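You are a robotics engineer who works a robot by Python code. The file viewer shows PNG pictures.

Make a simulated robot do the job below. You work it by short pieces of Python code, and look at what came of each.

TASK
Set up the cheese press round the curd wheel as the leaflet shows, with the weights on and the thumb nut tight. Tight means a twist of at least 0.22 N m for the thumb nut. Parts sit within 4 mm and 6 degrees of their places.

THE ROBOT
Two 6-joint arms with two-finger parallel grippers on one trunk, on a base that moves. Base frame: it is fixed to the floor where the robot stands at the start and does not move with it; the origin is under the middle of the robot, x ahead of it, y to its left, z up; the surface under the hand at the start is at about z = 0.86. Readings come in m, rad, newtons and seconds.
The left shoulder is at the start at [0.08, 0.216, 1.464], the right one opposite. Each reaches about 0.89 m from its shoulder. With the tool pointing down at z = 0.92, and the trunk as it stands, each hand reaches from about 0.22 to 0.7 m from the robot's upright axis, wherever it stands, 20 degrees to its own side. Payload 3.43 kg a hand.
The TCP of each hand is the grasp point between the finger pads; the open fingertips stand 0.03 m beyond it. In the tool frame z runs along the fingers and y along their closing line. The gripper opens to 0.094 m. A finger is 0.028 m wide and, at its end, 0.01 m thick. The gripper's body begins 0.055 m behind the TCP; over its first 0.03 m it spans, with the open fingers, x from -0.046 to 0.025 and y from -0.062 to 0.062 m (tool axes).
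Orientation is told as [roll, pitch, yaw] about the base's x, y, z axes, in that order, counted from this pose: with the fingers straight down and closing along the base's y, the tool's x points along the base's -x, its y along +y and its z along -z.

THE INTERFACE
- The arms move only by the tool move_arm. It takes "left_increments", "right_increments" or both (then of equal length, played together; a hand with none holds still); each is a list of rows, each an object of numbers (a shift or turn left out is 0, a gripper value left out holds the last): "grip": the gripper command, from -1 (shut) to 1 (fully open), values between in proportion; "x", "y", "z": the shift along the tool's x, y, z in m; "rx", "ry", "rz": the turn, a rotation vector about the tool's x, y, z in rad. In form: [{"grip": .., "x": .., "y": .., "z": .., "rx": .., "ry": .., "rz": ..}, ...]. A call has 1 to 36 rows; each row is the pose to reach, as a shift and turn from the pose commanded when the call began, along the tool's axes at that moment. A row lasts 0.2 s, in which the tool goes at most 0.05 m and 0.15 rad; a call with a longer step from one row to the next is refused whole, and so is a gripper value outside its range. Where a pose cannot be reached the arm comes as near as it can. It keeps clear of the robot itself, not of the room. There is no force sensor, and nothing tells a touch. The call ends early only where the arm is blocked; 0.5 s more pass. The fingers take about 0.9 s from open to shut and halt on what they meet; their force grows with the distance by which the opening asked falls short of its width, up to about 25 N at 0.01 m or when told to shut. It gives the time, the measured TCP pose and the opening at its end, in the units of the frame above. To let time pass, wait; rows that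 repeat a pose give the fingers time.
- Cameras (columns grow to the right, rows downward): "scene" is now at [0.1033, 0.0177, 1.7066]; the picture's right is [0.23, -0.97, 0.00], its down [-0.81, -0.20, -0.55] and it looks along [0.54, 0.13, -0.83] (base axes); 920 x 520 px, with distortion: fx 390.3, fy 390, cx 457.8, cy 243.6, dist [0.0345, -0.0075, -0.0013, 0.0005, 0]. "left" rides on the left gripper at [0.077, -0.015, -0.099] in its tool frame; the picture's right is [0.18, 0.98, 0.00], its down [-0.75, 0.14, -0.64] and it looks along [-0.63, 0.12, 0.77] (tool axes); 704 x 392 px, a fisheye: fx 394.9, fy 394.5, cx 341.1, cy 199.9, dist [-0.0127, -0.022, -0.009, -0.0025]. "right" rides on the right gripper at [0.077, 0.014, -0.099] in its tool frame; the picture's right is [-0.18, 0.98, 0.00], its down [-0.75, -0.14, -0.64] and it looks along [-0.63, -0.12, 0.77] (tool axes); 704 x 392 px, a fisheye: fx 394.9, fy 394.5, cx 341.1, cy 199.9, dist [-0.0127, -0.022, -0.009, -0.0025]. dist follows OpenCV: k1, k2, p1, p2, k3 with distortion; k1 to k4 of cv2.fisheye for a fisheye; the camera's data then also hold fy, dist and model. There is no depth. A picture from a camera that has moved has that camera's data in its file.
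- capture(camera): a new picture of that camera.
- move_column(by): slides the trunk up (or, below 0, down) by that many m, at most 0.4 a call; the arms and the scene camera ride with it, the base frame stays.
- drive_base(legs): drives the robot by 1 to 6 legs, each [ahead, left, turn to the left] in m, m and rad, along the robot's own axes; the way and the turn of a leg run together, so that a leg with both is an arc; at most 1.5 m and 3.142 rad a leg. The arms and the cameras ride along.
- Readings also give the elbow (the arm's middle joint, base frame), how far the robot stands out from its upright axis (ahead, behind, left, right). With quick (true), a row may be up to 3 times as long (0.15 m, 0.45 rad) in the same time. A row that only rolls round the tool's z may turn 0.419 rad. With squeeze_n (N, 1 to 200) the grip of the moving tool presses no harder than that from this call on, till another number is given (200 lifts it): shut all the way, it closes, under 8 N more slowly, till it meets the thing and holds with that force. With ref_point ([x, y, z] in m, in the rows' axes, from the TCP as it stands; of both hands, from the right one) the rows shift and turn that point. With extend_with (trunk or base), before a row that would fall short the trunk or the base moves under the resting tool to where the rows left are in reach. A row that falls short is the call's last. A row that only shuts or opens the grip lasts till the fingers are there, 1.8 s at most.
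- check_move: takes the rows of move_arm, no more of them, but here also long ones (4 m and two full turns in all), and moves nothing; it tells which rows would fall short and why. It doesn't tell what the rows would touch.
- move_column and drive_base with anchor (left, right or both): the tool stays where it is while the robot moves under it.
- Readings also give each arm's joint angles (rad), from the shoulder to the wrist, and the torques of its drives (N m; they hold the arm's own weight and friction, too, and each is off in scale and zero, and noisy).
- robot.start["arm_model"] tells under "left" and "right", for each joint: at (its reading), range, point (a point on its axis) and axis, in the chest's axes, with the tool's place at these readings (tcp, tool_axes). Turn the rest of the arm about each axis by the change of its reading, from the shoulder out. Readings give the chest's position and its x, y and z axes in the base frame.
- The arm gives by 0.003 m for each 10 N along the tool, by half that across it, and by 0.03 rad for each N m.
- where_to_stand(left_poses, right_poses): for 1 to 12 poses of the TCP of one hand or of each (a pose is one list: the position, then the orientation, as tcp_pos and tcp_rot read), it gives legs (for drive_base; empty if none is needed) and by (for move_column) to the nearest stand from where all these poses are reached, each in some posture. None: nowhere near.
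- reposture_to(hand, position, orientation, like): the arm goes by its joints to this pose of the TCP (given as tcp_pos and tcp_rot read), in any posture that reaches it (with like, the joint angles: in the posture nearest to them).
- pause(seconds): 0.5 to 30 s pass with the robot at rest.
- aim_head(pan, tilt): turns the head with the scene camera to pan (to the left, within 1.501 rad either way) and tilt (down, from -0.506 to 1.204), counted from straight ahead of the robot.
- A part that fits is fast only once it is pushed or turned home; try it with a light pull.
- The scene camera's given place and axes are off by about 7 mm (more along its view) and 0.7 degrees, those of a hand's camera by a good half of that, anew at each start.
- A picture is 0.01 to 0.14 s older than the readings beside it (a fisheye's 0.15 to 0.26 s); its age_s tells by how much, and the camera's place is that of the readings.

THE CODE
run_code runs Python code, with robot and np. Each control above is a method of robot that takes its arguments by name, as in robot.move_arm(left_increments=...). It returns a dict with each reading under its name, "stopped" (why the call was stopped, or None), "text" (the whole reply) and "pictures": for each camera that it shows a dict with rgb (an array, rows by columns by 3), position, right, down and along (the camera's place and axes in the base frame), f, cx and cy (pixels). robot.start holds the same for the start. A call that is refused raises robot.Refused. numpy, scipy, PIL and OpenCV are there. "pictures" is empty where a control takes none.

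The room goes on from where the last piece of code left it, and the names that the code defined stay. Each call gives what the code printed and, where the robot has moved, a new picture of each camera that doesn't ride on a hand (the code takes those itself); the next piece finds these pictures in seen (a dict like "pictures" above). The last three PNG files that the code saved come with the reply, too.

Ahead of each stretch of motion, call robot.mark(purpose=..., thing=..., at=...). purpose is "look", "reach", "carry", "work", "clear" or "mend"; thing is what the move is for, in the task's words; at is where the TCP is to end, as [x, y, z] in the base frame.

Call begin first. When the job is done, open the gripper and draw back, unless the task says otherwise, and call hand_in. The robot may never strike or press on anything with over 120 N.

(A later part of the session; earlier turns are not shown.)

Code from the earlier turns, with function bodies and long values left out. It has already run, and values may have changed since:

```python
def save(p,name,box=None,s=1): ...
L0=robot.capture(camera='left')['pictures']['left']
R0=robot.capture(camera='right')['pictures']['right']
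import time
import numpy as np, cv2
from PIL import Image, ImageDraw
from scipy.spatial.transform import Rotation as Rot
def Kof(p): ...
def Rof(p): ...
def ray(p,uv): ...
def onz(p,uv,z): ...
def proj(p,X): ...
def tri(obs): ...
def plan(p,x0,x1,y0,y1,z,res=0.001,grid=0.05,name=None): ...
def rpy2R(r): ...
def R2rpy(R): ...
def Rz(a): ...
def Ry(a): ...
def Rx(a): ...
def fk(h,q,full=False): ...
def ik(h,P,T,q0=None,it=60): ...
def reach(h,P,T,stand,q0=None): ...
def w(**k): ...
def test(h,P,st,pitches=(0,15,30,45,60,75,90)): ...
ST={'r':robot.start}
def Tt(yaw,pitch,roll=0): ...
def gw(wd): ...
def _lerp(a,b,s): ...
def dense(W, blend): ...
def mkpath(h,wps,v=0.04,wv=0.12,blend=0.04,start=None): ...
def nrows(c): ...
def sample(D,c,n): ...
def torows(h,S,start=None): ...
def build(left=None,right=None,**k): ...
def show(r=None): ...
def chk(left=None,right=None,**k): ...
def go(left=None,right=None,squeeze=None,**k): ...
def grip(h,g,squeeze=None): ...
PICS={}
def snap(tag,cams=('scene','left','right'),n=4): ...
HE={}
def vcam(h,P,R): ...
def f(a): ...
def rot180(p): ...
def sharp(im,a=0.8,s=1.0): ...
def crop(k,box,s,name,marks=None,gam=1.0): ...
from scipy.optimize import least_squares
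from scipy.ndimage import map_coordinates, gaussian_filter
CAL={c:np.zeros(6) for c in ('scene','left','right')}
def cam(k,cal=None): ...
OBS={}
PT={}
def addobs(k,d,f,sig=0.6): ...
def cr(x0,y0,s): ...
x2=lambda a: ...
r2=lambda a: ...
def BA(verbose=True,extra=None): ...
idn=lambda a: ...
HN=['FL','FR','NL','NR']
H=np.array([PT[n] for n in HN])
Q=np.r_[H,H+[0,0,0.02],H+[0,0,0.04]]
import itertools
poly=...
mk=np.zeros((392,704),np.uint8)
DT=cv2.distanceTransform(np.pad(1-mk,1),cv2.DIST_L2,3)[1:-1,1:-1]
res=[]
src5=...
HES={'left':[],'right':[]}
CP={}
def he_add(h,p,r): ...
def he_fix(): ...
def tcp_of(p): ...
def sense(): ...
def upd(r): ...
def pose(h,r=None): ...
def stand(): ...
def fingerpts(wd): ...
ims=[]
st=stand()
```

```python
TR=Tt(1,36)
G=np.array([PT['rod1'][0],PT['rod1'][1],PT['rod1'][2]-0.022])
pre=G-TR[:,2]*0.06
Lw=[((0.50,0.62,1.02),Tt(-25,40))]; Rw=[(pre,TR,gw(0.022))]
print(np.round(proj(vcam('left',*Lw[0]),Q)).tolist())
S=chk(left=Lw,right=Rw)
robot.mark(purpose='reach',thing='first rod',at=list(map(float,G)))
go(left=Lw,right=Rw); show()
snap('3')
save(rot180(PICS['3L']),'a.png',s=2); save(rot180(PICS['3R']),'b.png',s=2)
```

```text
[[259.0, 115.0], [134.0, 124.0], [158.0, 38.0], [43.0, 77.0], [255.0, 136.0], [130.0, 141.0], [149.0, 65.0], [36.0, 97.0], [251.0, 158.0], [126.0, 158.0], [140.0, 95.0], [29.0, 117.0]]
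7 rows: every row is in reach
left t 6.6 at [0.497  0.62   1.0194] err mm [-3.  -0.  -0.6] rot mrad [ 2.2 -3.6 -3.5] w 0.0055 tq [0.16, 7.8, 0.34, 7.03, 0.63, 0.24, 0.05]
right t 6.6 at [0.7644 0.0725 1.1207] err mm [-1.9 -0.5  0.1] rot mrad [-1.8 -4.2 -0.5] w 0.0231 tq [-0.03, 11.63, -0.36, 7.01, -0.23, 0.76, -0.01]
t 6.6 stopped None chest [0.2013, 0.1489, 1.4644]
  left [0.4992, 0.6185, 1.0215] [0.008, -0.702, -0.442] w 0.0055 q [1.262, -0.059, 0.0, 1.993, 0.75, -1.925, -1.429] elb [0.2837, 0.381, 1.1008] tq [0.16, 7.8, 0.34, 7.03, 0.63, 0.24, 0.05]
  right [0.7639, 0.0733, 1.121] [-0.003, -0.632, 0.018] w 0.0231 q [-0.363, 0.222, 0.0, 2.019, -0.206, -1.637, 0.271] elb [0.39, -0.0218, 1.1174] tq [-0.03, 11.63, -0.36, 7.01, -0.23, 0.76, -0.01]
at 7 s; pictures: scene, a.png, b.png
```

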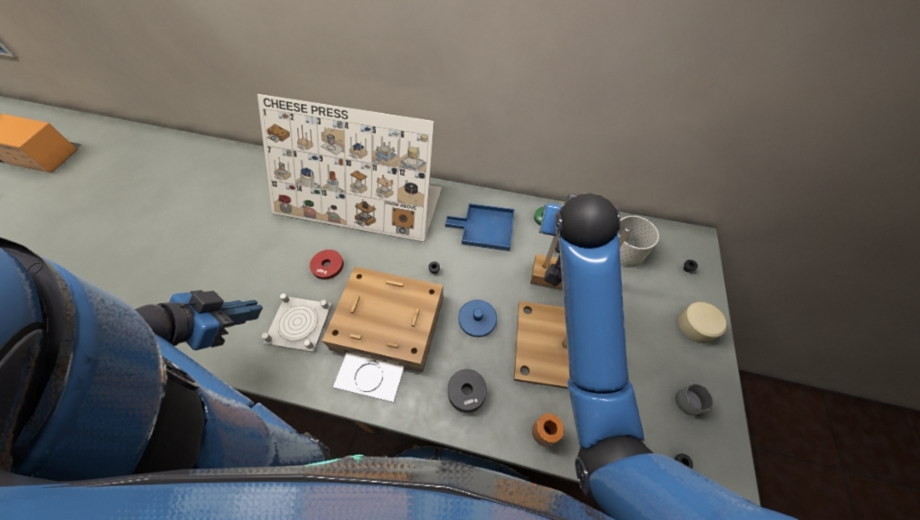

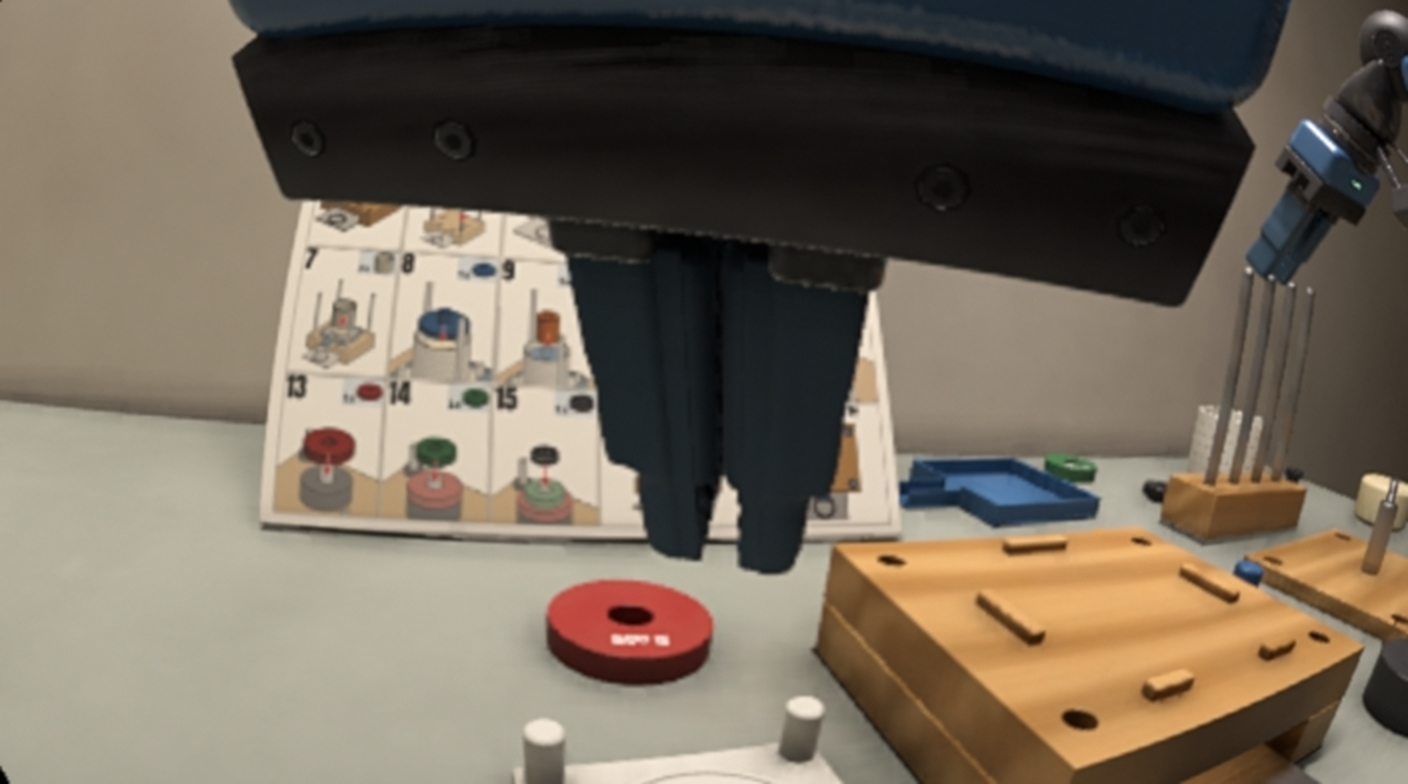

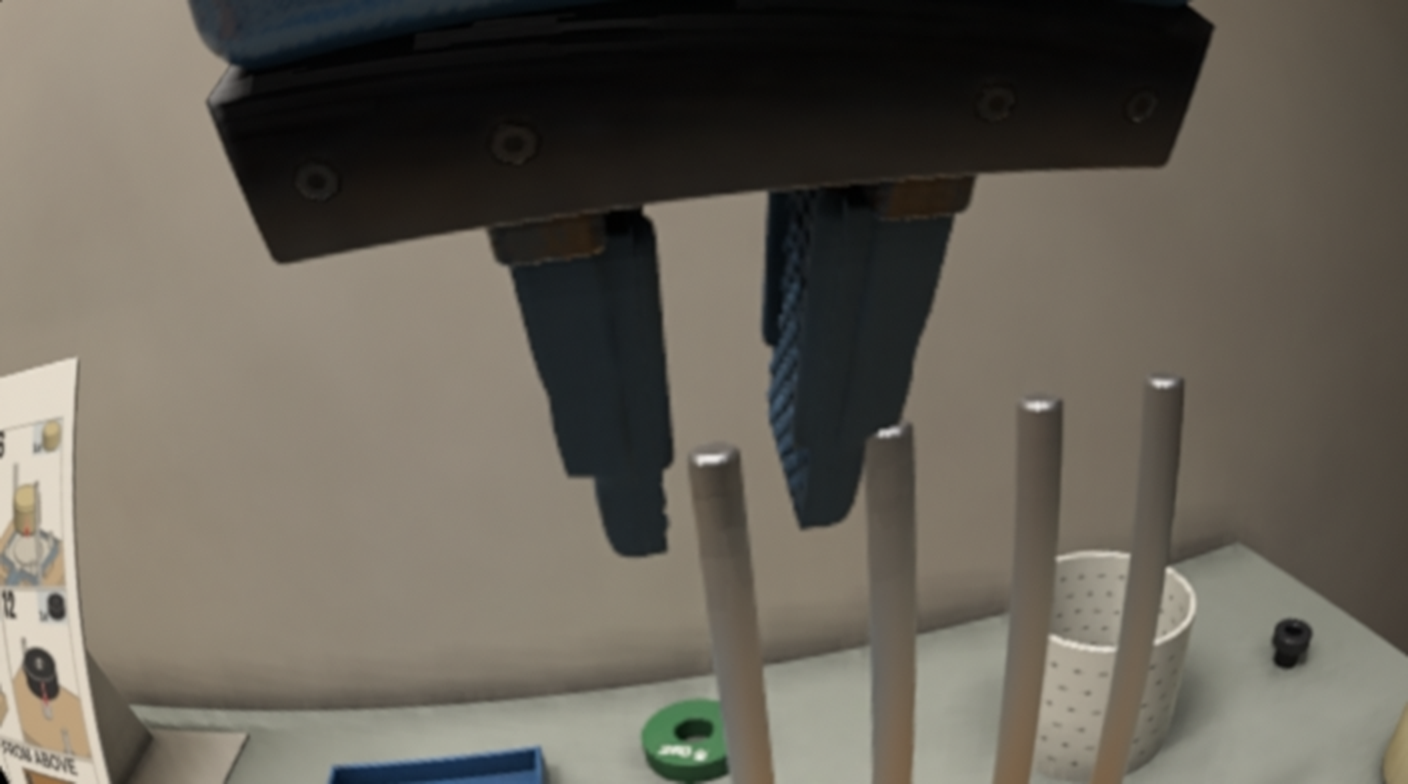

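```python
src6='''
def fimg(p):
    if 'F' not in p: p['F']=[gaussian_filter(p['rgb'][...,i].astype(np.float32),0.5) for i in range(3)]
    return p['F']
def edgesearch(k,uv,nrm,w=2.5,pol=0,thr=4):
    F=fimg(PICS[k]); s=np.arange(-w-0.5,w+0.51,0.125)
    X=uv[:,None,:]+nrm[:,None,:]*s[None,:,None]
    V=np.stack([map_coordinates(f,[X[...,1],X[...,0]],order=1,mode='nearest') for f in F],-1)
    D=V[:,8:]-V[:,:-8]; sm=s[4:-4]
    g=np.linalg.norm(D,axis=2)/1.732 if pol==0 else pol*D.mean(2)
    i=g.argmax(1); off=np.zeros(len(uv)); st=g.max(1)
    for j in range(len(uv)):
        a=b=i[j]
        while a>0 and g[j,a-1]>0.6*st[j]: a-=1
        while b<len(sm)-1 and g[j,b+1]>0.6*st[j]: b+=1
        ww=g[j,a:b+1]-0.6*st[j]; off[j]=(ww*sm[a:b+1]).sum()/(ww.sum()+1e-9)
    H_,W_=F[0].shape
    ok=(st>thr)&(i>0)&(i<len(sm)-1)&(uv[:,0]>2)&(uv[:,0]<W_-3)&(uv[:,1]>2)&(uv[:,1]<H_-3)
    return off,ok,st
def circ(C,r,a=None,n=48):
    a=np.linspace(0,2*np.pi,n,endpoint=False) if a is None else np.radians(a)
    return np.array(C,float)+r*np.c_[np.cos(a),np.sin(a),0*a]
def fitcirc(k,C,r,ang=None,w=2.0,pol=0,thr=4,it=4,rsig=0.002):
    # returns centre (on the plane z of C), radius, pixel of centre, rms, share; pol=+1: brighter outside
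    p=cam(k); x=np.array([C[0],C[1],r],float); ang=np.linspace(0,360,48,endpoint=False) if ang is None else np.array(ang,float)
    for t in range(it):
        c=[x[0],x[1],C[2]]; uv=proj(p,circ(c,x[2],ang)); tg=proj(p,circ(c,x[2],ang+0.5))-uv
        n=np.c_[tg[:,1],-tg[:,0]]; n/=np.linalg.norm(n,axis=1,keepdims=True); n*=np.sign(((uv-proj(p,c))*n).sum(1))[:,None]
        off,ok,st=edgesearch(k,uv,n,w if t<it-1 else min(w,1.5),pol,thr); E=(uv+n*off[:,None])[ok]
        if ok.sum()<5: return None
        def f(y): return np.r_[((proj(p,circ([y[0],y[1],C[2]],y[2],ang[ok]))-E)*n[ok]).sum(1),(y[2]-r)/rsig*0.3]
        o=least_squares(f,x,loss='cauchy',f_scale=0.3,x_scale=0.001); x=o.x
    c=np.array([x[0],x[1],C[2]])
    return dict(c=c,r=x[2],uv=proj(p,c),rms=float(np.sqrt(np.median(o.fun**2))*1.48),share=float((np.abs(o.fun[:-1])<0.7).sum()/len(ang)),E=E)
def rodedges(k,A,B,r,n=20,w=2.5,thr=3):
    # centre-line pixels of a cylinder from A to B, and its widths
    p=cam(k); A=np.array(A,float); B=np.array(B,float); X=A+(B-A)*np.linspace(0,1,n)[:,None]
    v=X-p['position']; s=np.cross(v,B-A); s/=np.linalg.norm(s,axis=1,keepdims=True); out=[]; oks=[]
    for sg in (-1,1):
        uv=proj(p,X+sg*r*s); tg=proj(p,X+sg*r*s+(B-A)*0.01)-uv; nn=np.c_[tg[:,1],-tg[:,0]]; nn/=np.linalg.norm(nn,axis=1,keepdims=True)
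        off,ok,st=edgesearch(k,uv,nn,w,0,thr); E=uv+nn*off[:,None]; d=ray(p,E)
        out.append((d*s).sum(1)*np.linalg.norm(v,axis=1)); oks.append(ok)
    ok=oks[0]&oks[1]; mid=(out[0]+out[1])/2; wd=out[1]-out[0]
    if ok.sum()>2: ok&=np.abs(wd-np.median(wd[ok]))<0.0008+np.linalg.norm(v,axis=1)*0.001
    return dict(X=X[ok],s=s[ok],mid=mid[ok],wd=wd[ok],uv=proj(p,X+s*mid[:,None]).reshape(-1,2)[ok])
def tiles(lst,name,cols=4,size=300):
    T=[]
    for k,uv,half,marks,lab in lst:
        o=crop(k,(uv[0]-half,uv[1]-half,uv[0]+half,uv[1]+half),size/(2*half),None,marks,gam=0.8); o=cv2.resize(o,(size,size)); cv2.putText(o,lab,(3,14),0,0.5,(255,255,0),1); T.append(o)
    while len(T)%cols: T.append(np.zeros_like(T[0]))
    Image.fromarray(np.vstack([np.hstack(T[i:i+cols]) for i in range(0,len(T),cols)])).save(name)
'''
open('edge.py','w').write(src6); exec(src6)
addobs('3L',dict(FL=(891,560),FR=(1142,541),NL=(1079,719),NR=(1319,637),cFL=(836,545),cNL=(1076,770),cNR=(1363,648),red=(630,614),pFL=(543,731),pFR=(805,707),lBL=(260,528),lBR=(902,539),bFL=(1272,561),bFR=(1342,537),rod1=(1249,270),rod3=(1291,285),rod4=(1311,290),tFL=(913,459),tFR=(1015,458),tNR=(1099,497),knob=(1248,565)),r2,0.8)
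addobs('3R',dict(rod1=(713,452),rod2=(890,428),rod3=(1040,401),rod4=(1164,380),lTR=(78,358),TFR=(1240,544),tFL=(331,767),tFR=(542,747),green=(694,728),bushB=(1293,630)),r2,0.8)
for k_ in [('0L','bcNL'),('0R','bcNL'),('1R','tNL'),('1S','bFR'),('1S','bNR')]: OBS.pop(k_)
BA(False)
RAD=dict(FL=.0062,FR=.0062,NL=.0062,NR=.0062,bFL=.0095,bNL=.0095,bFR=.0095,bNR=.0095)
PT['bNR']=onz(cam('0R'),OBS[('0R','bNR')][0],0.875)
VIS={'1S':HN+['bFL','bNL','bFR','bNR'],'2S':HN+['bFL','bNL'],'3S':HN+['bFL','bNL'],'1L':['FL','FR','bFL','bNL'],'3L':HN,'1R':['FR','bFR'],'0L':['bNL'],'0R':['bNR']}
TL=[]
for k,ns in VIS.items():
    for n in ns:
        o=fitcirc(k,PT[n],RAD[n],pol=1)
        if o is None: print(k,n,None); continue
        print(k,n,o['c'],round(o['r'],4),round(o['rms'],2),round(o['share'],2))
        if o['share']>0.6: OBS[(k,n)]=(o['uv'],0.2)
        TL.append((k,o['uv'],max(8,np.abs(o['E']-o['uv']).max()*1.5),np.r_[o['E'],[o['uv']]],k+n))
tiles(TL,'a.png',7,200)
```

```text
scene [-9.2  4.1  7.2 -0.7  3.9 -7.4] +- [2.8 2.8 1.5 2.9 2.5 1.8]
left [ 8.7  0.3 -4.8 -1.9 11.8 -9.4] +- [2.6 1.6 1.1 2.4 2.4 2. ]
right [10.7 -4.7 -4.6  1.7  0.   1. ] +- [2.4 1.5 1.3 2.2 2.  2. ]
rms 1.0734639384226543
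1S FL [0.666  0.4921 0.9164] 0.0053 0.05 1.0
1S FR [0.6676 0.3217 0.9182] 0.0055 0.05 1.0
1S NL [0.5303 0.4909 0.9153] 0.0057 0.06 1.0
1S NR [0.5327 0.3202 0.9163] 0.0057 0.06 1.0
1S bFL [0.6965 0.1054 0.8758] 0.0092 0.1 1.0
1S bNL [0.5605 0.0921 0.8753] 0.0096 0.06 1.0
1S bFR [ 0.7146 -0.064   0.8749] 0.0088 0.07 0.83
1S bNR [ 0.5777 -0.0775  0.875 ] 0.0096 0.06 1.0
2S FL [0.666  0.4915 0.9164] 0.0058 0.07 1.0
2S FR [0.6679 0.321  0.9182] 0.0059 0.05 1.0
2S NL [0.5297 0.4898 0.9153] 0.0061 0.04 1.0
2S NR [0.5323 0.3193 0.9163] 0.0061 0.08 1.0
2S bFL [0.6963 0.1046 0.8758] 0.0098 0.11 1.0
2S bNL [0.5605 0.0911 0.8753] 0.01 0.06 1.0
3S FL [0.666  0.4916 0.9164] 0.0058 0.04 1.0
3S FR [0.6678 0.321  0.9182] 0.0059 0.07 1.0
3S NL [0.5298 0.4898 0.9153] 0.0061 0.04 1.0
3S NR [0.5323 0.3193 0.9163] 0.006 0.04 1.0
3S bFL [0.6963 0.1046 0.8758] 0.0098 0.09 1.0
3S bNL [0.5605 0.0911 0.8753] 0.0101 0.06 1.0
1L FL [0.6687 0.4913 0.9164] 0.0061 0.14 1.0
1L FR [0.6699 0.3204 0.9182] 0.0062 0.11 1.0
1L bFL [0.6987 0.1035 0.8758] 0.0094 0.05 1.0
1L bNL [0.5631 0.0902 0.8753] 0.0095 0.07 1.0
3L FL [0.6613 0.493  0.9164] 0.0058 0.18 1.0
3L FR None
3L NL [0.5287 0.4903 0.9153] 0.0062 0.11 1.0
3L NR [0.5305 0.3218 0.9163] 0.006 0.17 1.0
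1R FR [0.6678 0.3216 0.9182] 0.0056 0.06 1.0
1R bFR [ 0.7131 -0.0637  0.8749] 0.0095 0.06 0.67
0L bNL [0.5605 0.0925 0.8753] 0.0096 0.07 1.0
0R bNR [ 0.5786 -0.0757  0.875 ] 0.0097 0.17 1.0
at 7 s; pictures: a.png
```

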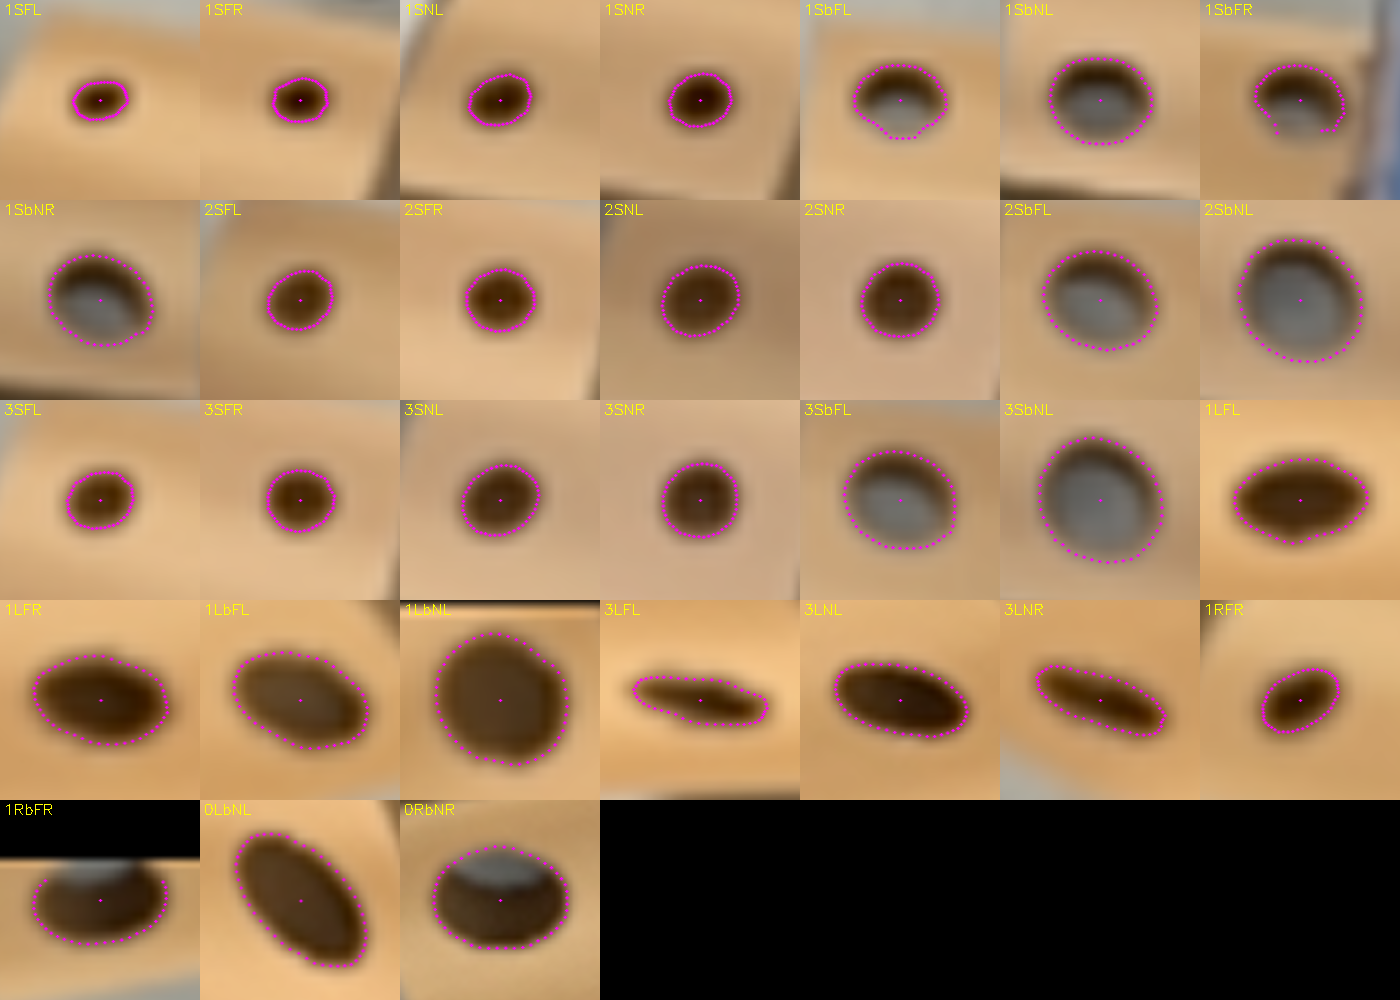

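```python
for k in ('2S','3S'):
    p=PICS[k]; print(k,p['position'],p['right'],p['down'],p['along'],p['r']['chest position'],p['r']['chest axes'],p['r']['robot x, y, heading'])
for h in HES: print(h,np.array([s[0] for s in HES[h]]))
for k in ('0L','1L','2L','3L','0R','1R','2R','3R'):
    p=PICS[k]; h=p['cam']; r=p['r']; P,R=tcp_of(p); a,b=fk(h,r[h+'_joint angles']); C=np.array(r['chest axes']).T
    print(k,'fk-cam',np.round((C@a+r['chest position']-P)*1000,1),np.round(Rot.from_matrix(C@b@R.T).as_rotvec()*1000,1),'read-cam',np.round((r[h+'_tcp_pos']-P)*1000,1),np.round(Rot.from_matrix(rpy2R(r[h+'_tcp_rot'])@R.T).as_rotvec()*1000,1))
BA()
```

```text
2S [0.3052 0.1684 1.7064] [ 0.2357 -0.9718  0.0005] [-0.8102 -0.1968 -0.5522] [ 0.5367  0.1297 -0.8337] [0.2014, 0.1508, 1.4635] [[1.0, 0.0015, -0.0012], [-0.0015, 1.0, -0.0008], [0.0012, 0.0008, 1.0]] [0.2015, 0.1521, 0.001]
3S [0.3035 0.167  1.7066] [ 0.2356 -0.9719  0.    ] [-0.8095 -0.1962 -0.5533] [ 0.5377  0.1304 -0.833 ] [0.2013, 0.1489, 1.4644] [[1.0, 0.0014, -0.0002], [-0.0014, 1.0, 0.0], [0.0002, 0.0, 1.0]] [0.2014, 0.152, 0.001]
left [[ 0.0764 -0.0129 -0.0979]
 [ 0.0762 -0.0134 -0.0973]
 [ 0.077  -0.0134 -0.0986]
 [ 0.0797 -0.0124 -0.0982]]
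right [[ 0.078   0.0145 -0.0997]
 [ 0.0784  0.0139 -0.0989]
 [ 0.0761  0.0144 -0.099 ]
 [ 0.0773  0.0134 -0.0987]]
0L fk-cam [-1.2 -0.2  0.1] [-0.   1.8 -2.3] read-cam [-0.3 -0.5 -0.1] [-0.7  2.  -0.2]
1L fk-cam [0.1 1.6 1.9] [ 1.  -1.6 -0.6] read-cam [-0.5  0.1  0.6] [-0.5 -1.5 -0.9]
2L fk-cam [0.2 0.3 0.8] [ 1.  -0.4 -0.5] read-cam [ 0.7  0.3 -0.2] [ 0.8 -0.6  1.2]
3L fk-cam [ 2.2 -0.4  2.7] [ 1.5 -0.4  1.5] read-cam [ 2.2 -1.5  2.1] [ 1.7 -2.5  3. ]
0R fk-cam [-2.   0.7  1.8] [0.1 0.3 0.8] read-cam [ 0.5 -0.3 -0.5] [-0.3  0.2 -0.4]
1R fk-cam [-0.8  0.6  2.8] [-0.3 -0.6 -0.7] read-cam [0.5 0.4 0.7] [ 0.2  0.2 -0.2]
2R fk-cam [-2.4  0.7 -0.2] [-1.7  1.6 -0.6] read-cam [-1.2 -0.1 -0.6] [-0.2 -0.4  0.6]
3R fk-cam [0.4 0.4 1.4] [-0.2 -0.  -2. ] read-cam [-0.5  0.8  0.3] [-0.5  0.4 -0.7]
scene [-12.6   3.3   8.9  -4.1   3.4  -5.1] +- [2.1 2.4 0.9 2.5 2.  1.4]
left [ 15.3  -1.6  -5.7   2.    6.7 -10.4] +- [1.9 1.3 0.8 2.2 1.8 1.6]
right [12.2 -7.8 -5.2  4.2  0.6  3.4] +- [1.8 1.1 1.1 2.  1.8 1.5]
FL      [0.6649 0.4957 0.913 ] [0.7 1.8 1.3] 1S:0.1 2S:0.0 1L:1.2 3L:2.1 3S:0.1
FR      [0.6663 0.3249 0.9156] [0.8 1.6 1.3] 1S:0.2 2S:0.1 1L:0.5 1R:0.1 3L:3.1 3S:0.1
NL      [0.5288 0.4948 0.9117] [0.8 1.9 1.2] 1S:0.3 2S:0.1 3L:0.0 3S:0.1
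NR      [0.5308 0.3239 0.9124] [0.8 1.7 1.1] 1S:0.5 2S:0.1 0L:1.5 3L:0.4 3S:0.1
cFL     [0.6852 0.515  0.9131] [1.3 1.9 1.9] 1S:0.4 2S:0.3 1L:1.6 3L:2.6
cFR     [0.6866 0.3048 0.9161] [1.4 1.7 1.7] 1S:0.6 2S:0.6 1L:0.6 1R:0.5
cNL     [0.5069 0.5141 0.9109] [1.  2.  1.4] 1S:0.1 2S:0.1 3L:0.0
cNR     [0.5104 0.3037 0.9116] [1.1 1.8 1.4] 1S:0.2 2S:0.9 0L:1.0 3L:1.2
red     [0.7007 0.6049 0.8703] [1.5 1.9 2. ] 1S:0.4 2S:0.2 1L:1.4 3L:1.9
black   [0.49   0.203  0.8911] [1.3 1.9 1.8] 1S:0.2 2S:0.1 0R:0.2
spacer  [0.4542 0.0407 0.9196] [1.3 1.7 2.3] 1S:0.3 2S:0.2 0R:0.0
knob    [0.6524 0.2162 0.8937] [1.1 1.7 1.4] 1S:0.7 2S:0.3 1L:0.9 0R:0.5 3L:1.1
bFL     [0.6934 0.1085 0.8745] [1.  1.6 1.4] 1S:0.1 2S:0.1 1L:0.2 3L:3.4 3S:0.1
bNL     [0.5579 0.0952 0.8739] [0.9 1.6 1.1] 1S:0.2 2S:0.0 1L:0.6 0L:0.2 3S:0.0
bcNL    [0.5364 0.1134 0.8725] [2.7 1.9 6.5] 1S:0.1 2S:0.1
bcFL    [0.7118 0.1297 0.8716] [1.8 1.9 2.2] 1S:0.1 2S:0.2 1L:0.4
bushA   [0.75   0.344  0.8811] [1.5 1.7 1.7] 1S:0.1 2S:0.3 1L:0.1 1R:0.7 0R:0.3
tFL     [0.963  0.3073 0.8764] [1.7 1.8 1.9] 1S:0.7 2S:0.9 1L:0.9 2L:2.4 1R:0.5 2R:1.1 3L:2.7 3R:1.3
tFR     [0.9738 0.1837 0.8754] [1.8 1.7 1.9] 1S:0.0 2S:0.3 1L:1.2 2L:1.4 1R:0.3 2R:1.2 3L:2.8 3R:1.0
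tNL     [0.8476 0.2991 0.8691] [1.9 1.8 2. ] 1S:0.9 2S:1.6 1L:1.3 2L:0.9
tNR     [0.8536 0.1736 0.8738] [1.7 2.  1.8] 1S:0.6 2S:1.1 1L:0.9 2L:1.1 1R:2.0 3L:1.3
rod1    [0.7982 0.0861 1.0931] [1.3 1.7 1.4] 1S:1.1 1L:1.3 1R:1.6 2R:1.0 3L:1.3 3R:1.4
rod2    [0.7984 0.0457 1.0925] [1.5 1.7 1.4] 1S:1.1 1L:2.1 1R:1.4 3R:0.5
lBR     [0.8235 0.3911 0.8622] [1.3 1.8 1.7] 1S:0.3 2S:0.7 1L:1.0 2L:1.2 1R:0.4 3L:5.4
mNL     [0.4343 0.4757 0.8564] [1.8 3.  4.2] 1S:1.4 2S:1.1 0L:1.5
mNR     [0.4379 0.3439 0.8525] [1.6 1.9 3.5] 1S:1.0 2S:0.5 0L:0.3
green   [0.9781 0.1003 0.8734] [2.1 1.8 2. ] 2S:0.5 1L:0.3 2L:0.5 3R:0.1
rod3    [0.7961 0.0084 1.0937] [2.  1.9 1.5] 1L:1.6 2R:1.1 1S:0.3 3L:2.1 3R:1.1
rod4    [ 0.7945 -0.0293  1.0941] [1.9 2.1 1.5] 1L:1.9 2R:0.6 1S:1.1 3L:1.6 3R:0.5
lBL     [0.8127 0.8117 0.8561] [3.3 3.2 4. ] 1L:1.8 2L:2.3 1S:0.4 3L:3.0
lTL     [0.9639 0.8194 1.1186] [4.4 3.3 2.1] 2L:0.5 1S:1.1 2S:0.9
bushB   [ 0.9065 -0.2547  0.8787] [2.5 2.4 2.6] 1R:0.5 2R:1.3 1S:1.2 2S:1.3 3R:0.5
lTR     [0.9731 0.3952 1.1239] [2.8 2.7 1.6] 1R:0.4 2R:0.4 1S:0.7 2S:0.6 3R:0.7
bFR     [ 0.7124 -0.0608  0.8703] [2.1 1.6 2.3] 1R:0.0 3L:1.9 1S:0.2
TFR     [ 1.0563 -0.3413  0.8508] [4.5 3.3 3.5] 1R:0.8 2R:1.3 1S:0.6 2S:1.5 3R:1.3
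bNR     [ 0.5738 -0.073   0.8749] [2.4 1.8 3.4] 0R:0.1 1S:0.2
bushC   [ 0.4836 -0.1209  0.8731] [ 5.6  4.9 11.3] 0R:0.1 1S:1.2
bushD   [ 0.4646 -0.2057  0.8807] [3.  5.5 6.9] 0R:0.3 2S:1.2
TNR     [ 0.3924 -0.3409  0.8528] [1.6 3.8 3.5] 0R:0.2 1S:0.9
pFL     [0.5895 0.6545 0.8845] [1.3 1.8 1.7] 1S:0.6 1L:1.7 0S:0.3 3L:0.3
pFR     [0.5963 0.5606 0.884 ] [1.2 1.9 1.5] 1S:0.1 2S:0.3 3L:0.2
pNR     [0.5037 0.556  0.8796] [2.8 4.4 7.7] 1S:0.0 2S:0.0
pNL     [0.4872 0.6414 0.8933] [4.4 7.  5.3] 0L:0.9 0S:1.5
rms 1.313044103370355
at 7 s; pictures: none, as the robot has not moved
```

```python
src7='''
DP={}
def cam(k,cal=None,dp=None):
    p=PICS[k] if isinstance(k,str) else k; c=(cal or CAL)[p['cam']]
    if isinstance(k,str): c=c+(DP if dp is None else dp).get(k,0)
    if 'R0' not in p: p['R0']=Rof(p)
    R=p['R0']; q=dict(p); R2=R@Rot.from_rotvec(c[3:]).as_matrix()
    q.update(position=np.array(p['position'])+R@c[:3],right=R2[:,0],down=R2[:,1],along=R2[:,2]); return q
def toolcam(h,cal=None):
    p=dict(L0 if h=='left' else R0); t,M=HE[h]; c=(cal or CAL)[h]; R2=M@Rot.from_rotvec(c[3:]).as_matrix()
    p.update(position=t+M@c[:3],right=R2[:,0],down=R2[:,1],along=R2[:,2]); return p
fc=cr(100,70,2.8)
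FING=[('right',.0941,-1,1,(329,208)),('right',.0941,-1,-1,(386,354)),('right',.0941,1,1,(1020,93)),('right',.0941,1,-1,(1024,268)),
('right',.0258,-1,1,(560,164)),('right',.0258,-1,-1,(604,326)),('right',.0258,1,1,(768,128)),
('left',.0942,-1,1,(326,62)),('left',.0942,-1,-1,(326,222)),('left',.0942,1,1,(1016,182)),('left',.0942,1,-1,(960,322)),('left',.0055,-1,1,(652,106)),('left',.0055,1,1,(712,118))]
def BA(verbose=True,extra=None,sp=0.0008,sr=0.0015,ssp=0.0003,ssr=0.0005,intr=False,keys=None):
    cnt={}
    for (k,n) in OBS:
        if keys is None or k in keys: cnt.setdefault(n,[]).append(k)
    names=[n for n in cnt if len(cnt[n])>=2]
    for n in names:
        if n not in PT: PT[n]=tri([(cam(k),OBS[(k,n)][0]) for k in cnt[n]])[0]
    idx={n:i for i,n in enumerate(names)}; byk={}
    for (k,n),(uv,s) in OBS.items():
        if n in idx and (keys is None or k in keys): byk.setdefault(k,[]).append((idx[n],uv,s))
    byk={k:(np.array([a[0] for a in v]),np.array([a[1] for a in v]),np.array([a[2] for a in v])) for k,v in byk.items()}
    ks=list(byk); cs=('scene','left','right'); pri=np.r_[[.004,.004,.007],[.008]*3,[.0025]*3,[.005]*3,[.0025]*3,[.005]*3]
    pri=np.r_[pri,np.concatenate([[ssp]*3+[ssr]*3 if k[-1]=='S' else [sp]*3+[sr]*3 for k in ks]),[.001,.001,.001],np.tile([.01,.01,.01,.01,.02] if intr else [1e-6]*5,3)]
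    N=len(pri); nk=18+6*len(ks)
    def wi(p,y): 
        p=dict(p); d=np.array(p['dist'],float); d[0]+=y[4]; p.update(f=p['f']*(1+y[0]),fy=p['fy']*(1+y[1]),cx=p['cx']+400*y[2],cy=p['cy']+400*y[3],dist=d); return p
    def f(x):
        cal={c:x[6*i:6*i+6] for i,c in enumerate(cs)}; dp={k:x[18+6*i:24+6*i] for i,k in enumerate(ks)}; X=x[N:].reshape(-1,3); r=[x[:N]/pri]
        I={c:x[nk+3+5*i:nk+8+5*i] for i,c in enumerate(cs)}
        for k,(ii,uv,s) in byk.items(): r.append(((proj(wi(cam(k,cal,dp),I[PICS[k]['cam']]),X[ii]).reshape(-1,2)-uv)/s[:,None]).ravel())
        a=x[nk:nk+3]; tc={h:wi(toolcam(h,cal),I[h]) for h in HE}
        for h,wd,sy,sx,uv in FING: r.append((proj(tc[h],(sx*(0.013+a[0]),sy*(wd/2+0.0007+a[1]),0.03+a[2]))-fc(np.array(uv,float)))/1.5)
        if extra: r.append(np.array(extra({n:X[i] for n,i in idx.items()},cal,dp)))
        return np.concatenate(r)
    x0=np.r_[np.concatenate([CAL[c] for c in cs]),np.zeros(N-18),np.concatenate([PT[n] for n in names])]
    o=least_squares(f,x0,loss='soft_l1',f_scale=2,x_scale=0.003,max_nfev=15)
    sd=np.sqrt(np.diag(np.linalg.inv(o.jac.T@o.jac)))
    for i,c in enumerate(cs):
        CAL[c]=o.x[6*i:6*i+6].copy(); print(c,np.round(CAL[c]*1000,1),'+-',np.round(sd[6*i:6*i+6]*1000,1))
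    for i,k in enumerate(ks): DP[k]=o.x[18+6*i:24+6*i].copy(); print(' ',k,np.round(DP[k]*1000,1),end=';')
    print('\\nfing',o.x[nk:nk+3],'intr',o.x[nk+3:N].reshape(3,5) if intr else '')
    for n,i in idx.items():
        PT[n]=o.x[N+3*i:N+3+3*i].copy()
        if verbose is True or (verbose and n in verbose): print('%-7s'%n,PT[n],np.round(sd[N+3*i:N+3+3*i]*1000,1),' '.join('%s:%.1f'%(k,np.linalg.norm(proj(cam(k),PT[n])-OBS[(k,n)][0])) for k in cnt[n]))
    print('rms',np.sqrt(np.mean(o.fun**2)),'cost',o.cost)
'''
open('ba2.py','w').write(src7); exec(src7)
for c in CAL: CAL[c]*=0
t0=time.time(); BA(intr=True,verbose=HN); print(time.time()-t0); BA(sp=0.002,sr=0.004)
```

```text
scene [-3.2  2.1  3.9 -2.2 -2.1 -1.1] +- [3.  3.1 4.6 4.1 3.6 2.2]
left [ 8.2 -1.  -4.3 -0.2  4.7 -3.3] +- [2.6 1.  2.  4.  4.7 2.3]
right [ 5.4 -5.2 -2.9  2.6  2.5  1.9] +- [1.9 1.  2.1 4.2 4.6 2.3]
  1S [ 0.   0.2  0.3 -0.8  0.1 -0.8];  2S [-0.3 -0.1  0.4  0.1 -0.5  0.1];  1L [ 3.5 -1.1 -2.   0.9  1.7 -1.1];  2L [ 1.  -0.6 -0.3  0.2  0.5 -0.3];  1R [ 2.3 -0.7 -0.6  0.8  1.   1. ];  2R [ 2.3 -1.7 -0.4  0.7  0.6  0.3];  0L [ 3.8 -0.9  0.1  0.3  1.3 -0.7];  0R [ 3.  -2.  -0.9  0.7  0.9  0.5];  0S [ 0.   0.1  0.  -0.3  0.1 -0.1];  3L [ 5.   1.  -1.2 -1.4  1.8 -0.8];  3R [ 3.6 -2.2 -0.4  0.7  1.   0.2];  3S [-0.2 -0.   0.1  0.  -0.4  0.2];
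fing [ 0.0009 -0.0003  0.0025] intr [[ 0.0024  0.001   0.0026 -0.0026  0.0006]
 [-0.001  -0.0009 -0.0046 -0.0008 -0.0015]
 [-0.0007 -0.0009 -0.0028  0.0026 -0.0005]]
FL      [0.6655 0.4949 0.9142] [1.8 2.2 1.6] 1S:1.3 2S:1.2 1L:2.1 3L:1.5 3S:1.2
FR      [0.6663 0.3239 0.9155] [1.7 2.  1.6] 1S:1.4 2S:1.5 1L:1.9 1R:1.5 3L:1.5 3S:1.5
NL      [0.5288 0.4941 0.9139] [1.8 2.4 1.6] 1S:1.4 2S:1.1 3L:0.1 3S:1.1
NR      [0.5313 0.3227 0.913 ] [1.6 2.  1.5] 1S:1.5 2S:1.2 0L:2.5 3L:0.7 3S:1.2
rms 2.4398644991268004 cost 517.4594646297993
5.706040620803833
scene [-4.8  3.4  6.7 -3.8 -2.7 -1.8] +- [2.7 2.5 2.4 2.8 2.6 2.1]
left [ 7.9 -1.2 -6.1 -1.   8.3 -5. ] +- [2.3 1.3 2.2 3.4 3.3 2.7]
right [ 3.7 -5.5 -4.   4.6  4.5  3. ] +- [1.4 1.3 2.1 3.4 3.3 2.6]
  1S [ 0.1  0.2 -0.  -0.5  0.3 -0.6];  2S [-0.1 -0.1  0.1  0.2 -0.2  0.2];  1L [ 3.9 -1.  -1.   0.8  1.6 -0.4];  2L [ 1.6 -0.6 -0.  -0.1  0.6 -0.2];  1R [ 3.2 -0.9 -0.4  1.   1.4  1.1];  2R [ 3.2 -1.6 -0.5  0.6  0.6  0.2];  0L [ 3.6 -0.7  1.4  0.2  1.6 -0.2];  0R [ 3.7 -2.  -0.5  0.6  1.2  0.4];  0S [ 0.   0.1  0.  -0.1  0.1 -0.1];  3L [ 4.8  1.8 -1.3 -1.6  2.3 -0.3];  3R [ 4.4 -2.  -0.3  0.7  1.5 -0.2];  3S [-0.1 -0.1  0.1  0.1 -0.1  0.2];
fing [ 0.001  -0.0004  0.0036] intr 
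FL      [0.6654 0.4943 0.9143] [2.2 2.  2. ] 1S:0.1 2S:0.2 1L:0.2 3L:0.1 3S:0.2
FR      [0.6665 0.3232 0.9154] [2.1 1.9 1.9] 1S:0.1 2S:0.2 1L:0.2 1R:0.2 3L:0.7 3S:0.1
NL      [0.529  0.4933 0.9139] [2.  2.  1.9] 1S:0.1 2S:0.2 3L:0.1 3S:0.2
NR      [0.5311 0.3218 0.9139] [2.  1.9 1.9] 1S:0.2 2S:0.1 0L:0.4 3L:0.0 3S:0.1
cFL     [0.6857 0.5138 0.9144] [2.4 2.1 2.2] 1S:0.3 2S:0.4 1L:0.4 3L:0.8
cFR     [0.6867 0.3034 0.9159] [2.4 2.  2.2] 1S:0.7 2S:0.9 1L:1.2 1R:0.4
cNL     [0.507  0.5128 0.9131] [2.1 2.2 2.1] 1S:0.2 2S:0.1 3L:0.3
cNR     [0.5107 0.3014 0.9124] [2.1 1.9 2. ] 1S:0.1 2S:0.8 0L:0.5 3L:0.5
red     [0.7016 0.6043 0.8721] [2.6 2.2 2.4] 1S:0.3 2S:0.1 1L:0.2 3L:0.5
black   [0.49   0.2013 0.8901] [2.2 2.1 2.6] 1S:0.1 2S:0.2 0R:0.3
spacer  [0.4543 0.0376 0.9185] [2.2 2.  2.9] 1S:0.3 2S:0.3 0R:0.7
knob    [0.6527 0.2146 0.8936] [2.2 2.  2. ] 1S:0.8 2S:0.3 1L:0.2 0R:0.3 3L:0.6
bFL     [0.6942 0.1064 0.8725] [2.1 1.9 2.1] 1S:0.0 2S:0.1 1L:0.1 3L:1.1 3S:0.0
bNL     [0.5584 0.0931 0.8722] [2.  1.9 2. ] 1S:0.0 2S:0.0 1L:0.1 0L:0.1 3S:0.1
bcNL    [0.5362 0.1121 0.8725] [3.3 2.1 6.9] 1S:0.6 2S:0.2
bcFL    [0.7115 0.1286 0.8711] [2.6 2.2 2.7] 1S:0.5 2S:0.4 1L:0.3
bushA   [0.7503 0.3428 0.881 ] [2.5 2.  2.3] 1S:0.3 2S:0.1 1L:0.4 1R:0.7 0R:0.3
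tFL     [0.9634 0.3056 0.8764] [2.8 2.1 2.5] 1S:0.7 2S:0.7 1L:0.7 2L:1.6 1R:0.3 2R:0.5 3L:0.4 3R:0.7
tFR     [0.9739 0.1816 0.8755] [2.9 2.1 2.6] 1S:0.0 2S:0.5 1L:0.7 2L:1.5 1R:0.1 2R:0.2 3L:1.3 3R:0.7
tNL     [0.8473 0.2977 0.8695] [2.8 2.1 2.6] 1S:0.7 2S:1.3 1L:1.0 2L:0.5
tNR     [0.8536 0.1726 0.8742] [2.7 2.2 2.4] 1S:0.2 2S:0.9 1L:1.1 2L:0.9 1R:2.7 3L:1.0
rod1    [0.7986 0.0826 1.0929] [2.4 1.8 2. ] 1S:1.0 1L:0.9 1R:1.1 2R:0.7 3L:0.6 3R:0.6
rod2    [0.7982 0.0428 1.0925] [2.6 1.9 2. ] 1S:0.7 1L:1.2 1R:0.8 3R:0.6
lBR     [0.8237 0.39   0.8625] [2.6 2.1 2.4] 1S:0.4 2S:1.0 1L:1.1 2L:3.0 1R:0.4 3L:2.9
mNL     [0.4356 0.4744 0.8565] [2.7 3.1 4.7] 1S:0.9 2S:0.7 0L:0.1
mNR     [0.4387 0.3421 0.8531] [2.5 2.1 3.9] 1S:0.7 2S:0.6 0L:0.7
green   [0.978  0.0987 0.8731] [3.3 2.2 2.9] 2S:0.3 1L:0.1 2L:0.2 3R:0.7
rod3    [0.796  0.0053 1.0937] [2.9 2.1 2.1] 1L:1.0 2R:0.5 1S:0.6 3L:1.1 3R:0.2
rod4    [ 0.7942 -0.032   1.0943] [2.9 2.5 2.1] 1L:0.5 2R:1.1 1S:1.5 3L:0.5 3R:0.6
lBL     [0.814  0.8112 0.858 ] [4.  3.1 3.2] 1L:1.6 2L:0.9 1S:0.5 3L:0.2
lTL     [0.9656 0.8175 1.1204] [5.6 4.5 3.1] 2L:1.5 1S:0.8 2S:0.7
bushB   [ 0.9068 -0.2556  0.8796] [3.8 3.  3.4] 1R:0.9 2R:0.9 1S:2.1 2S:2.1 3R:0.2
lTR     [0.9741 0.3941 1.1238] [3.7 3.  2.4] 1R:0.9 2R:0.6 1S:0.7 2S:0.5 3R:0.3
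bFR     [ 0.7125 -0.0639  0.8709] [2.6 2.  2.6] 1R:0.1 3L:0.7 1S:0.3
TFR     [ 1.0564 -0.3417  0.8514] [5.2 3.7 4.2] 1R:0.8 2R:0.9 1S:0.5 2S:0.6 3R:0.8
bNR     [ 0.5731 -0.0761  0.8751] [3.6 2.  4.7] 0R:0.0 1S:0.1
bushC   [ 0.4832 -0.1234  0.8739] [ 6.   5.  11.9] 0R:0.6 1S:1.5
bushD   [ 0.4643 -0.2072  0.8817] [3.6 5.7 7.7] 0R:0.3 2S:1.2
TNR     [ 0.3929 -0.3417  0.8534] [2.7 4.3 4.8] 0R:0.1 1S:1.1
pFL     [0.5904 0.654  0.8865] [2.5 2.3 2.4] 1S:0.7 1L:0.2 0S:0.4 3L:0.3
pFR     [0.5969 0.5597 0.8863] [2.4 2.2 2.3] 1S:0.3 2S:0.5 3L:0.6
pNR     [0.5041 0.5563 0.8798] [3.4 4.7 7.9] 1S:0.2 2S:0.2
pNL     [0.4894 0.641  0.894 ] [4.2 5.8 5.1] 0L:0.3 0S:1.0
rms 2.040524220318491 cost 352.43044875978603
at 7 s; pictures: none, as the robot has not moved
```

```python
src8='''
class O_: pass
def gn(f,x0,fs=2.0,it=8,eps=1e-6):
    x=np.array(x0,float)
    for t in range(it):
        r=f(x)
        if t<3 or t%3==0:
            J=np.empty((len(r),len(x)))
            for j in range(len(x)):
                y=x.copy(); y[j]+=eps; J[:,j]=(f(y)-r)/eps
        d=np.zeros(len(x))
        for u in range(12):
            rr=r+J@d; w=1/np.sqrt(1+(rr/fs)**2) if u or t else np.ones(len(r)); Jw=J*np.sqrt(w)[:,None]
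            d=np.linalg.solve(Jw.T@Jw+1e-9*np.eye(len(x)),-Jw.T@(r*np.sqrt(w)))
        x=x+d
        if np.abs(d).max()<2e-5: break
    o=O_(); o.x=x; o.fun=f(x); o.jac=Jw; o.cost=float((fs*fs*(np.sqrt(1+(o.fun/fs)**2)-1)).sum()); return o
'''
open('gn.py','w').write(src8); exec(src8)
src7=src7.replace("least_squares(f,x0,loss='soft_l1',f_scale=2,x_scale=0.003,max_nfev=15)","gn(f,x0)"); exec(src7)
BA(intr=True,verbose=HN); BA(sp=0.002,sr=0.004,verbose=HN); BA(sp=0.0005,sr=0.001)
```

```text
scene [ 1.7  2.2  4.8  1.7 -0.9 -3.7] +- [2.5 2.9 4.4 3.7 3.1 1.4]
left [-1.4  0.2 -2.6  0.3  3.2 -5.1] +- [0.5 0.7 1.3 3.9 4.2 1.9]
right [-0.2 -3.7 -0.9  4.3  1.1  0.7] +- [0.5 0.7 1.3 4.  4.4 2. ]
  1S [ 0.1  0.1  0.  -0.3  0.1 -0.1];  2S [-0.  -0.  -0.   0.1 -0.1  0. ];  1L [ 0.2 -0.7 -0.5  1.4 -0.  -0.9];  2L [-0.2  0.1 -0.4 -0.6 -1.8  0. ];  1R [0.3 0.4 0.  0.6 0.8 0.7];  2R [-0.4 -0.2 -0.7  0.2 -1.1 -0.1];  0L [-0.3 -0.5  0.2  0.4 -0.4  0.7];  0R [-0.5  0.2 -0.2 -0.3 -0.3  0.5];  0S [-0.  -0.  -0.   0.1 -0.   0. ];  3L [ 0.6  1.8  1.2 -1.3  4.8 -0.2];  3R [ 0.6 -1.   0.6 -0.1  0.7 -0.9];  3S [-0.  -0.   0.   0.1 -0.   0. ];
fing [0.0004 0.0003 0.0003] intr [[ 0.003   0.0017 -0.0042 -0.0066 -0.0032]
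 [-0.0014 -0.0017 -0.0082 -0.0005 -0.0021]
 [-0.0038 -0.0071  0.0031 -0.0002  0.0023]]
FL      [0.6675 0.4817 0.9154] [1.  0.7 1.1] 1S:3.4 2S:3.3 1L:3.4 3L:3.2 3S:3.3
FR      [0.6695 0.3112 0.9157] [1.  0.7 1.1] 1S:3.3 2S:3.2 1L:3.1 1R:1.1 3L:3.1 3S:3.1
NL      [0.531  0.4803 0.9154] [1.  0.8 1.1] 1S:3.5 2S:3.2 3L:2.9 3S:3.1
NR      [0.5334 0.3097 0.9152] [0.9 0.7 1.1] 1S:3.3 2S:3.1 0L:3.6 3L:2.5 3S:3.1
rms 0.5684478926893008 cost 70.30617144553939
scene [ 3.4  4.5  8.2 -2.   2.  -3. ] +- [2.1 2.2 1.8 2.6 2.3 1.9]
left [-0.6  0.1 -3.  -1.4  5.9 -4.1] +- [0.5 0.8 1.2 3.2 2.8 2.4]
right [-0.2 -3.7 -1.7  3.6 -2.  -0.4] +- [0.5 0.7 1.2 3.1 2.9 2.5]
  1S [ 0.   0.1 -0.  -0.2  0.  -0.1];  2S [-0.  -0.   0.   0.1 -0.   0. ];  1L [ 0.3 -0.3 -0.1  2.2  1.8 -1.8];  2L [ 0.7 -0.4  0.  -3.3 -3.7  0.5];  1R [0.5 0.9 0.  2.4 0.9 0.8];  2R [-0.1 -0.7 -1.7  0.  -2.3 -0.5];  0L [-0.3 -0.   0.7 -0.2  0.4  0.3];  0R [-0.7  0.5 -1.2 -1.2 -0.2  2.7];  0S [ 0.  -0.  -0.   0.1  0.   0.1];  3L [ 0.1  2.3  1.9 -0.5  8.3 -0.7];  3R [ 0.5 -1.5  0.3 -0.5  0.3 -1.9];  3S [-0. -0.  0.  0. -0.  0.];
fing [0.0004 0.0003 0.0001] intr 
FL      [0.6681 0.4811 0.9159] [1.4 1.  1.4] 1S:0.0 2S:0.0 1L:0.0 3L:0.0 3S:0.1
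FR      [0.6696 0.3108 0.9166] [1.3 0.9 1.3] 1S:0.0 2S:0.1 1L:0.1 1R:0.1 3L:0.3 3S:0.0
NL      [0.5318 0.4796 0.9158] [1.3 1.  1.4] 1S:0.1 2S:0.0 3L:0.0 3S:0.0
NR      [0.5339 0.3092 0.9159] [1.2 1.  1.3] 1S:0.1 2S:0.0 0L:0.4 3L:0.0 3S:0.0
rms 0.5173449448641873 cost 59.06961827654653
scene [ 3.3  6.1  8.  -0.6  1.4 -4.3] +- [1.8 2.  1.1 2.2 1.9 1.2]
left [-1.1  0.2 -3.5 -1.2  9.9 -5.6] +- [0.4 0.6 0.8 2.  1.8 1.3]
right [-0.6 -3.6 -2.1  4.2  0.4  1.2] +- [0.4 0.6 0.9 2.2 2.  1.4]
  1S [ 0.1  0.1 -0.  -0.2  0.2 -0.1];  2S [-0.  -0.   0.   0.1 -0.1  0. ];  1L [ 0.3 -0.6 -0.6  1.2  0.2 -0.3];  2L [-0.2  0.1 -0.2 -0.2 -1.3 -0. ];  1R [ 0.2  0.2 -0.   0.2  0.6  0.3];  2R [-0.4 -0.2 -0.5  0.3 -0.9 -0.2];  0L [-0.3 -0.2  0.1  0.2 -0.4  0.3];  0R [-0.4  0.3 -0.1 -0.4 -0.3  0.6];  0S [-0.  -0.  -0.   0.1 -0.   0. ];  3L [ 0.6  2.   1.1 -1.5  4.8 -0.1];  3R [ 0.6 -0.7  0.4  0.2  0.6 -0.6];  3S [-0.  -0.   0.   0.  -0.1  0. ];
fing [0.0004 0.0004 0.0002] intr 
FL      [0.6673 0.4814 0.9161] [0.8 0.5 0.8] 1S:0.0 2S:0.0 1L:0.1 3L:0.1 3S:0.1
FR      [0.6689 0.3112 0.917 ] [0.8 0.5 0.8] 1S:0.0 2S:0.1 1L:0.1 1R:0.0 3L:0.4 3S:0.0
NL      [0.531  0.4798 0.9158] [0.8 0.5 0.8] 1S:0.1 2S:0.0 3L:0.0 3S:0.1
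NR      [0.5332 0.3094 0.9162] [0.7 0.5 0.8] 1S:0.1 2S:0.1 0L:0.3 3L:0.1 3S:0.0
cFL     [0.6875 0.5008 0.9163] [1.3 0.7 1.1] 1S:0.3 2S:0.3 1L:0.4 3L:0.6
cFR     [0.6893 0.2912 0.9173] [1.3 0.8 1.3] 1S:0.7 2S:0.8 1L:1.0 1R:0.3
cNL     [0.509  0.4989 0.9149] [1.  0.8 1. ] 1S:0.1 2S:0.1 3L:0.0
cNR     [0.5128 0.289  0.9149] [1.  0.6 1. ] 1S:0.1 2S:0.7 0L:0.6 3L:0.5
red     [0.7039 0.5912 0.8736] [1.5 0.8 1.3] 1S:0.1 2S:0.1 1L:0.2 3L:0.2
black   [0.4932 0.1894 0.8907] [1.1 1.1 1.7] 1S:0.1 2S:0.1 0R:0.1
spacer  [0.4576 0.027  0.9189] [1.1 0.8 2.1] 1S:0.1 2S:0.2 0R:0.0
knob    [0.6552 0.2025 0.8949] [1.1 0.8 1.1] 1S:0.6 2S:0.1 1L:0.7 0R:0.4 3L:1.1
bFL     [0.6972 0.0949 0.8738] [1.  0.6 1. ] 1S:0.1 2S:0.0 1L:0.1 3L:0.6 3S:0.0
bNL     [0.5616 0.0818 0.8736] [0.8 0.6 1. ] 1S:0.1 2S:0.1 1L:0.2 0L:0.0 3S:0.1
bcNL    [0.5401 0.0998 0.8719] [2.7 1.1 6.5] 1S:0.2 2S:0.1
bcFL    [0.7156 0.116  0.871 ] [1.7 1.1 1.9] 1S:0.1 2S:0.2 1L:0.1
bushA   [0.7532 0.3305 0.8817] [1.4 0.9 1.4] 1S:0.3 2S:0.2 1L:0.2 1R:0.7 0R:0.8
tFL     [0.9662 0.2938 0.8776] [1.5 0.9 1.3] 1S:0.6 2S:0.8 1L:0.6 2L:1.9 1R:0.3 2R:0.5 3L:0.6 3R:0.9
tFR     [0.9765 0.1702 0.8769] [1.6 0.8 1.4] 1S:0.2 2S:0.4 1L:0.8 2L:1.7 1R:0.2 2R:0.3 3L:1.2 3R:0.4
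tNL     [0.8506 0.2855 0.8703] [1.8 1.  1.7] 1S:0.6 2S:1.4 1L:0.9 2L:0.9
tNR     [0.8568 0.1606 0.8754] [1.5 1.  1.3] 1S:0.4 2S:1.0 1L:1.2 2L:0.5 1R:2.1 3L:1.3
rod1    [0.801  0.0728 1.0943] [1.4 0.5 0.9] 1S:0.7 1L:0.6 1R:1.2 2R:0.3 3L:0.6 3R:0.5
rod2    [0.8011 0.0327 1.0937] [1.5 0.6 0.9] 1S:0.5 1L:0.6 1R:0.8 3R:0.3
lBR     [0.8268 0.3776 0.8634] [1.4 0.8 1.3] 1S:0.4 2S:0.8 1L:1.2 2L:1.9 1R:0.5 3L:2.5
mNL     [0.4375 0.4585 0.8623] [1.7 2.  3.7] 1S:0.5 2S:0.2 0L:0.3
mNR     [0.4404 0.3288 0.8592] [1.5 0.8 3.1] 1S:0.3 2S:0.3 0L:0.1
green   [0.9816 0.0869 0.8735] [2.1 1.  1.8] 2S:0.2 1L:0.2 2L:0.3 3R:0.1
rod3    [ 0.8008 -0.006   1.0943] [1.9 1.  1. ] 1L:0.3 2R:0.4 1S:0.5 3L:0.4 3R:0.5
rod4    [ 0.7993 -0.0443  1.0948] [1.9 1.4 1.1] 1L:0.1 2R:0.3 1S:0.6 3L:0.2 3R:0.3
lBL     [0.8162 0.7991 0.8597] [2.4 1.6 1.9] 1L:1.2 2L:0.5 1S:0.4 3L:0.3
lTL     [0.9664 0.8032 1.1221] [4.4 2.8 1.7] 2L:0.1 1S:0.4 2S:0.1
bushB   [ 0.9083 -0.2673  0.8817] [2.5 1.9 2.2] 1R:0.6 2R:0.8 1S:1.4 2S:1.5 3R:0.4
lTR     [0.9763 0.3824 1.1244] [2.8 2.2 1.2] 1R:0.7 2R:0.4 1S:0.4 2S:0.3 3R:0.0
bFR     [ 0.7144 -0.0742  0.8733] [1.6 0.6 1.6] 1R:0.0 3L:0.3 1S:0.1
TFR     [ 1.0569 -0.3532  0.8545] [3.8 2.7 2.9] 1R:0.8 2R:0.8 1S:0.4 2S:1.4 3R:1.0
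bNR     [ 0.5767 -0.0871  0.8756] [2.4 0.7 3.1] 0R:0.0 1S:0.1
bushC   [ 0.4858 -0.1343  0.8755] [ 5.5  4.6 11. ] 0R:0.2 1S:1.3
bushD   [ 0.4661 -0.2166  0.8854] [2.7 5.  6.4] 0R:0.1 2S:0.6
TNR     [ 0.3954 -0.3537  0.855 ] [1.4 3.4 3.3] 0R:0.1 1S:0.6
pFL     [0.5928 0.6406 0.8876] [1.4 0.7 1.3] 1S:0.9 1L:0.3 0S:0.5 3L:0.3
pFR     [0.599  0.5462 0.8881] [1.2 0.8 1.2] 1S:0.4 2S:0.5 3L:0.5
pNR     [0.507  0.5425 0.8807] [2.9 4.2 7.6] 1S:0.0 2S:0.0
pNL     [0.4946 0.6292 0.8932] [2.8 4.3 3.6] 0L:0.2 0S:0.2
rms 0.6568993909245592 cost 88.60044877139997
at 7 s; pictures: none, as the robot has not moved
```

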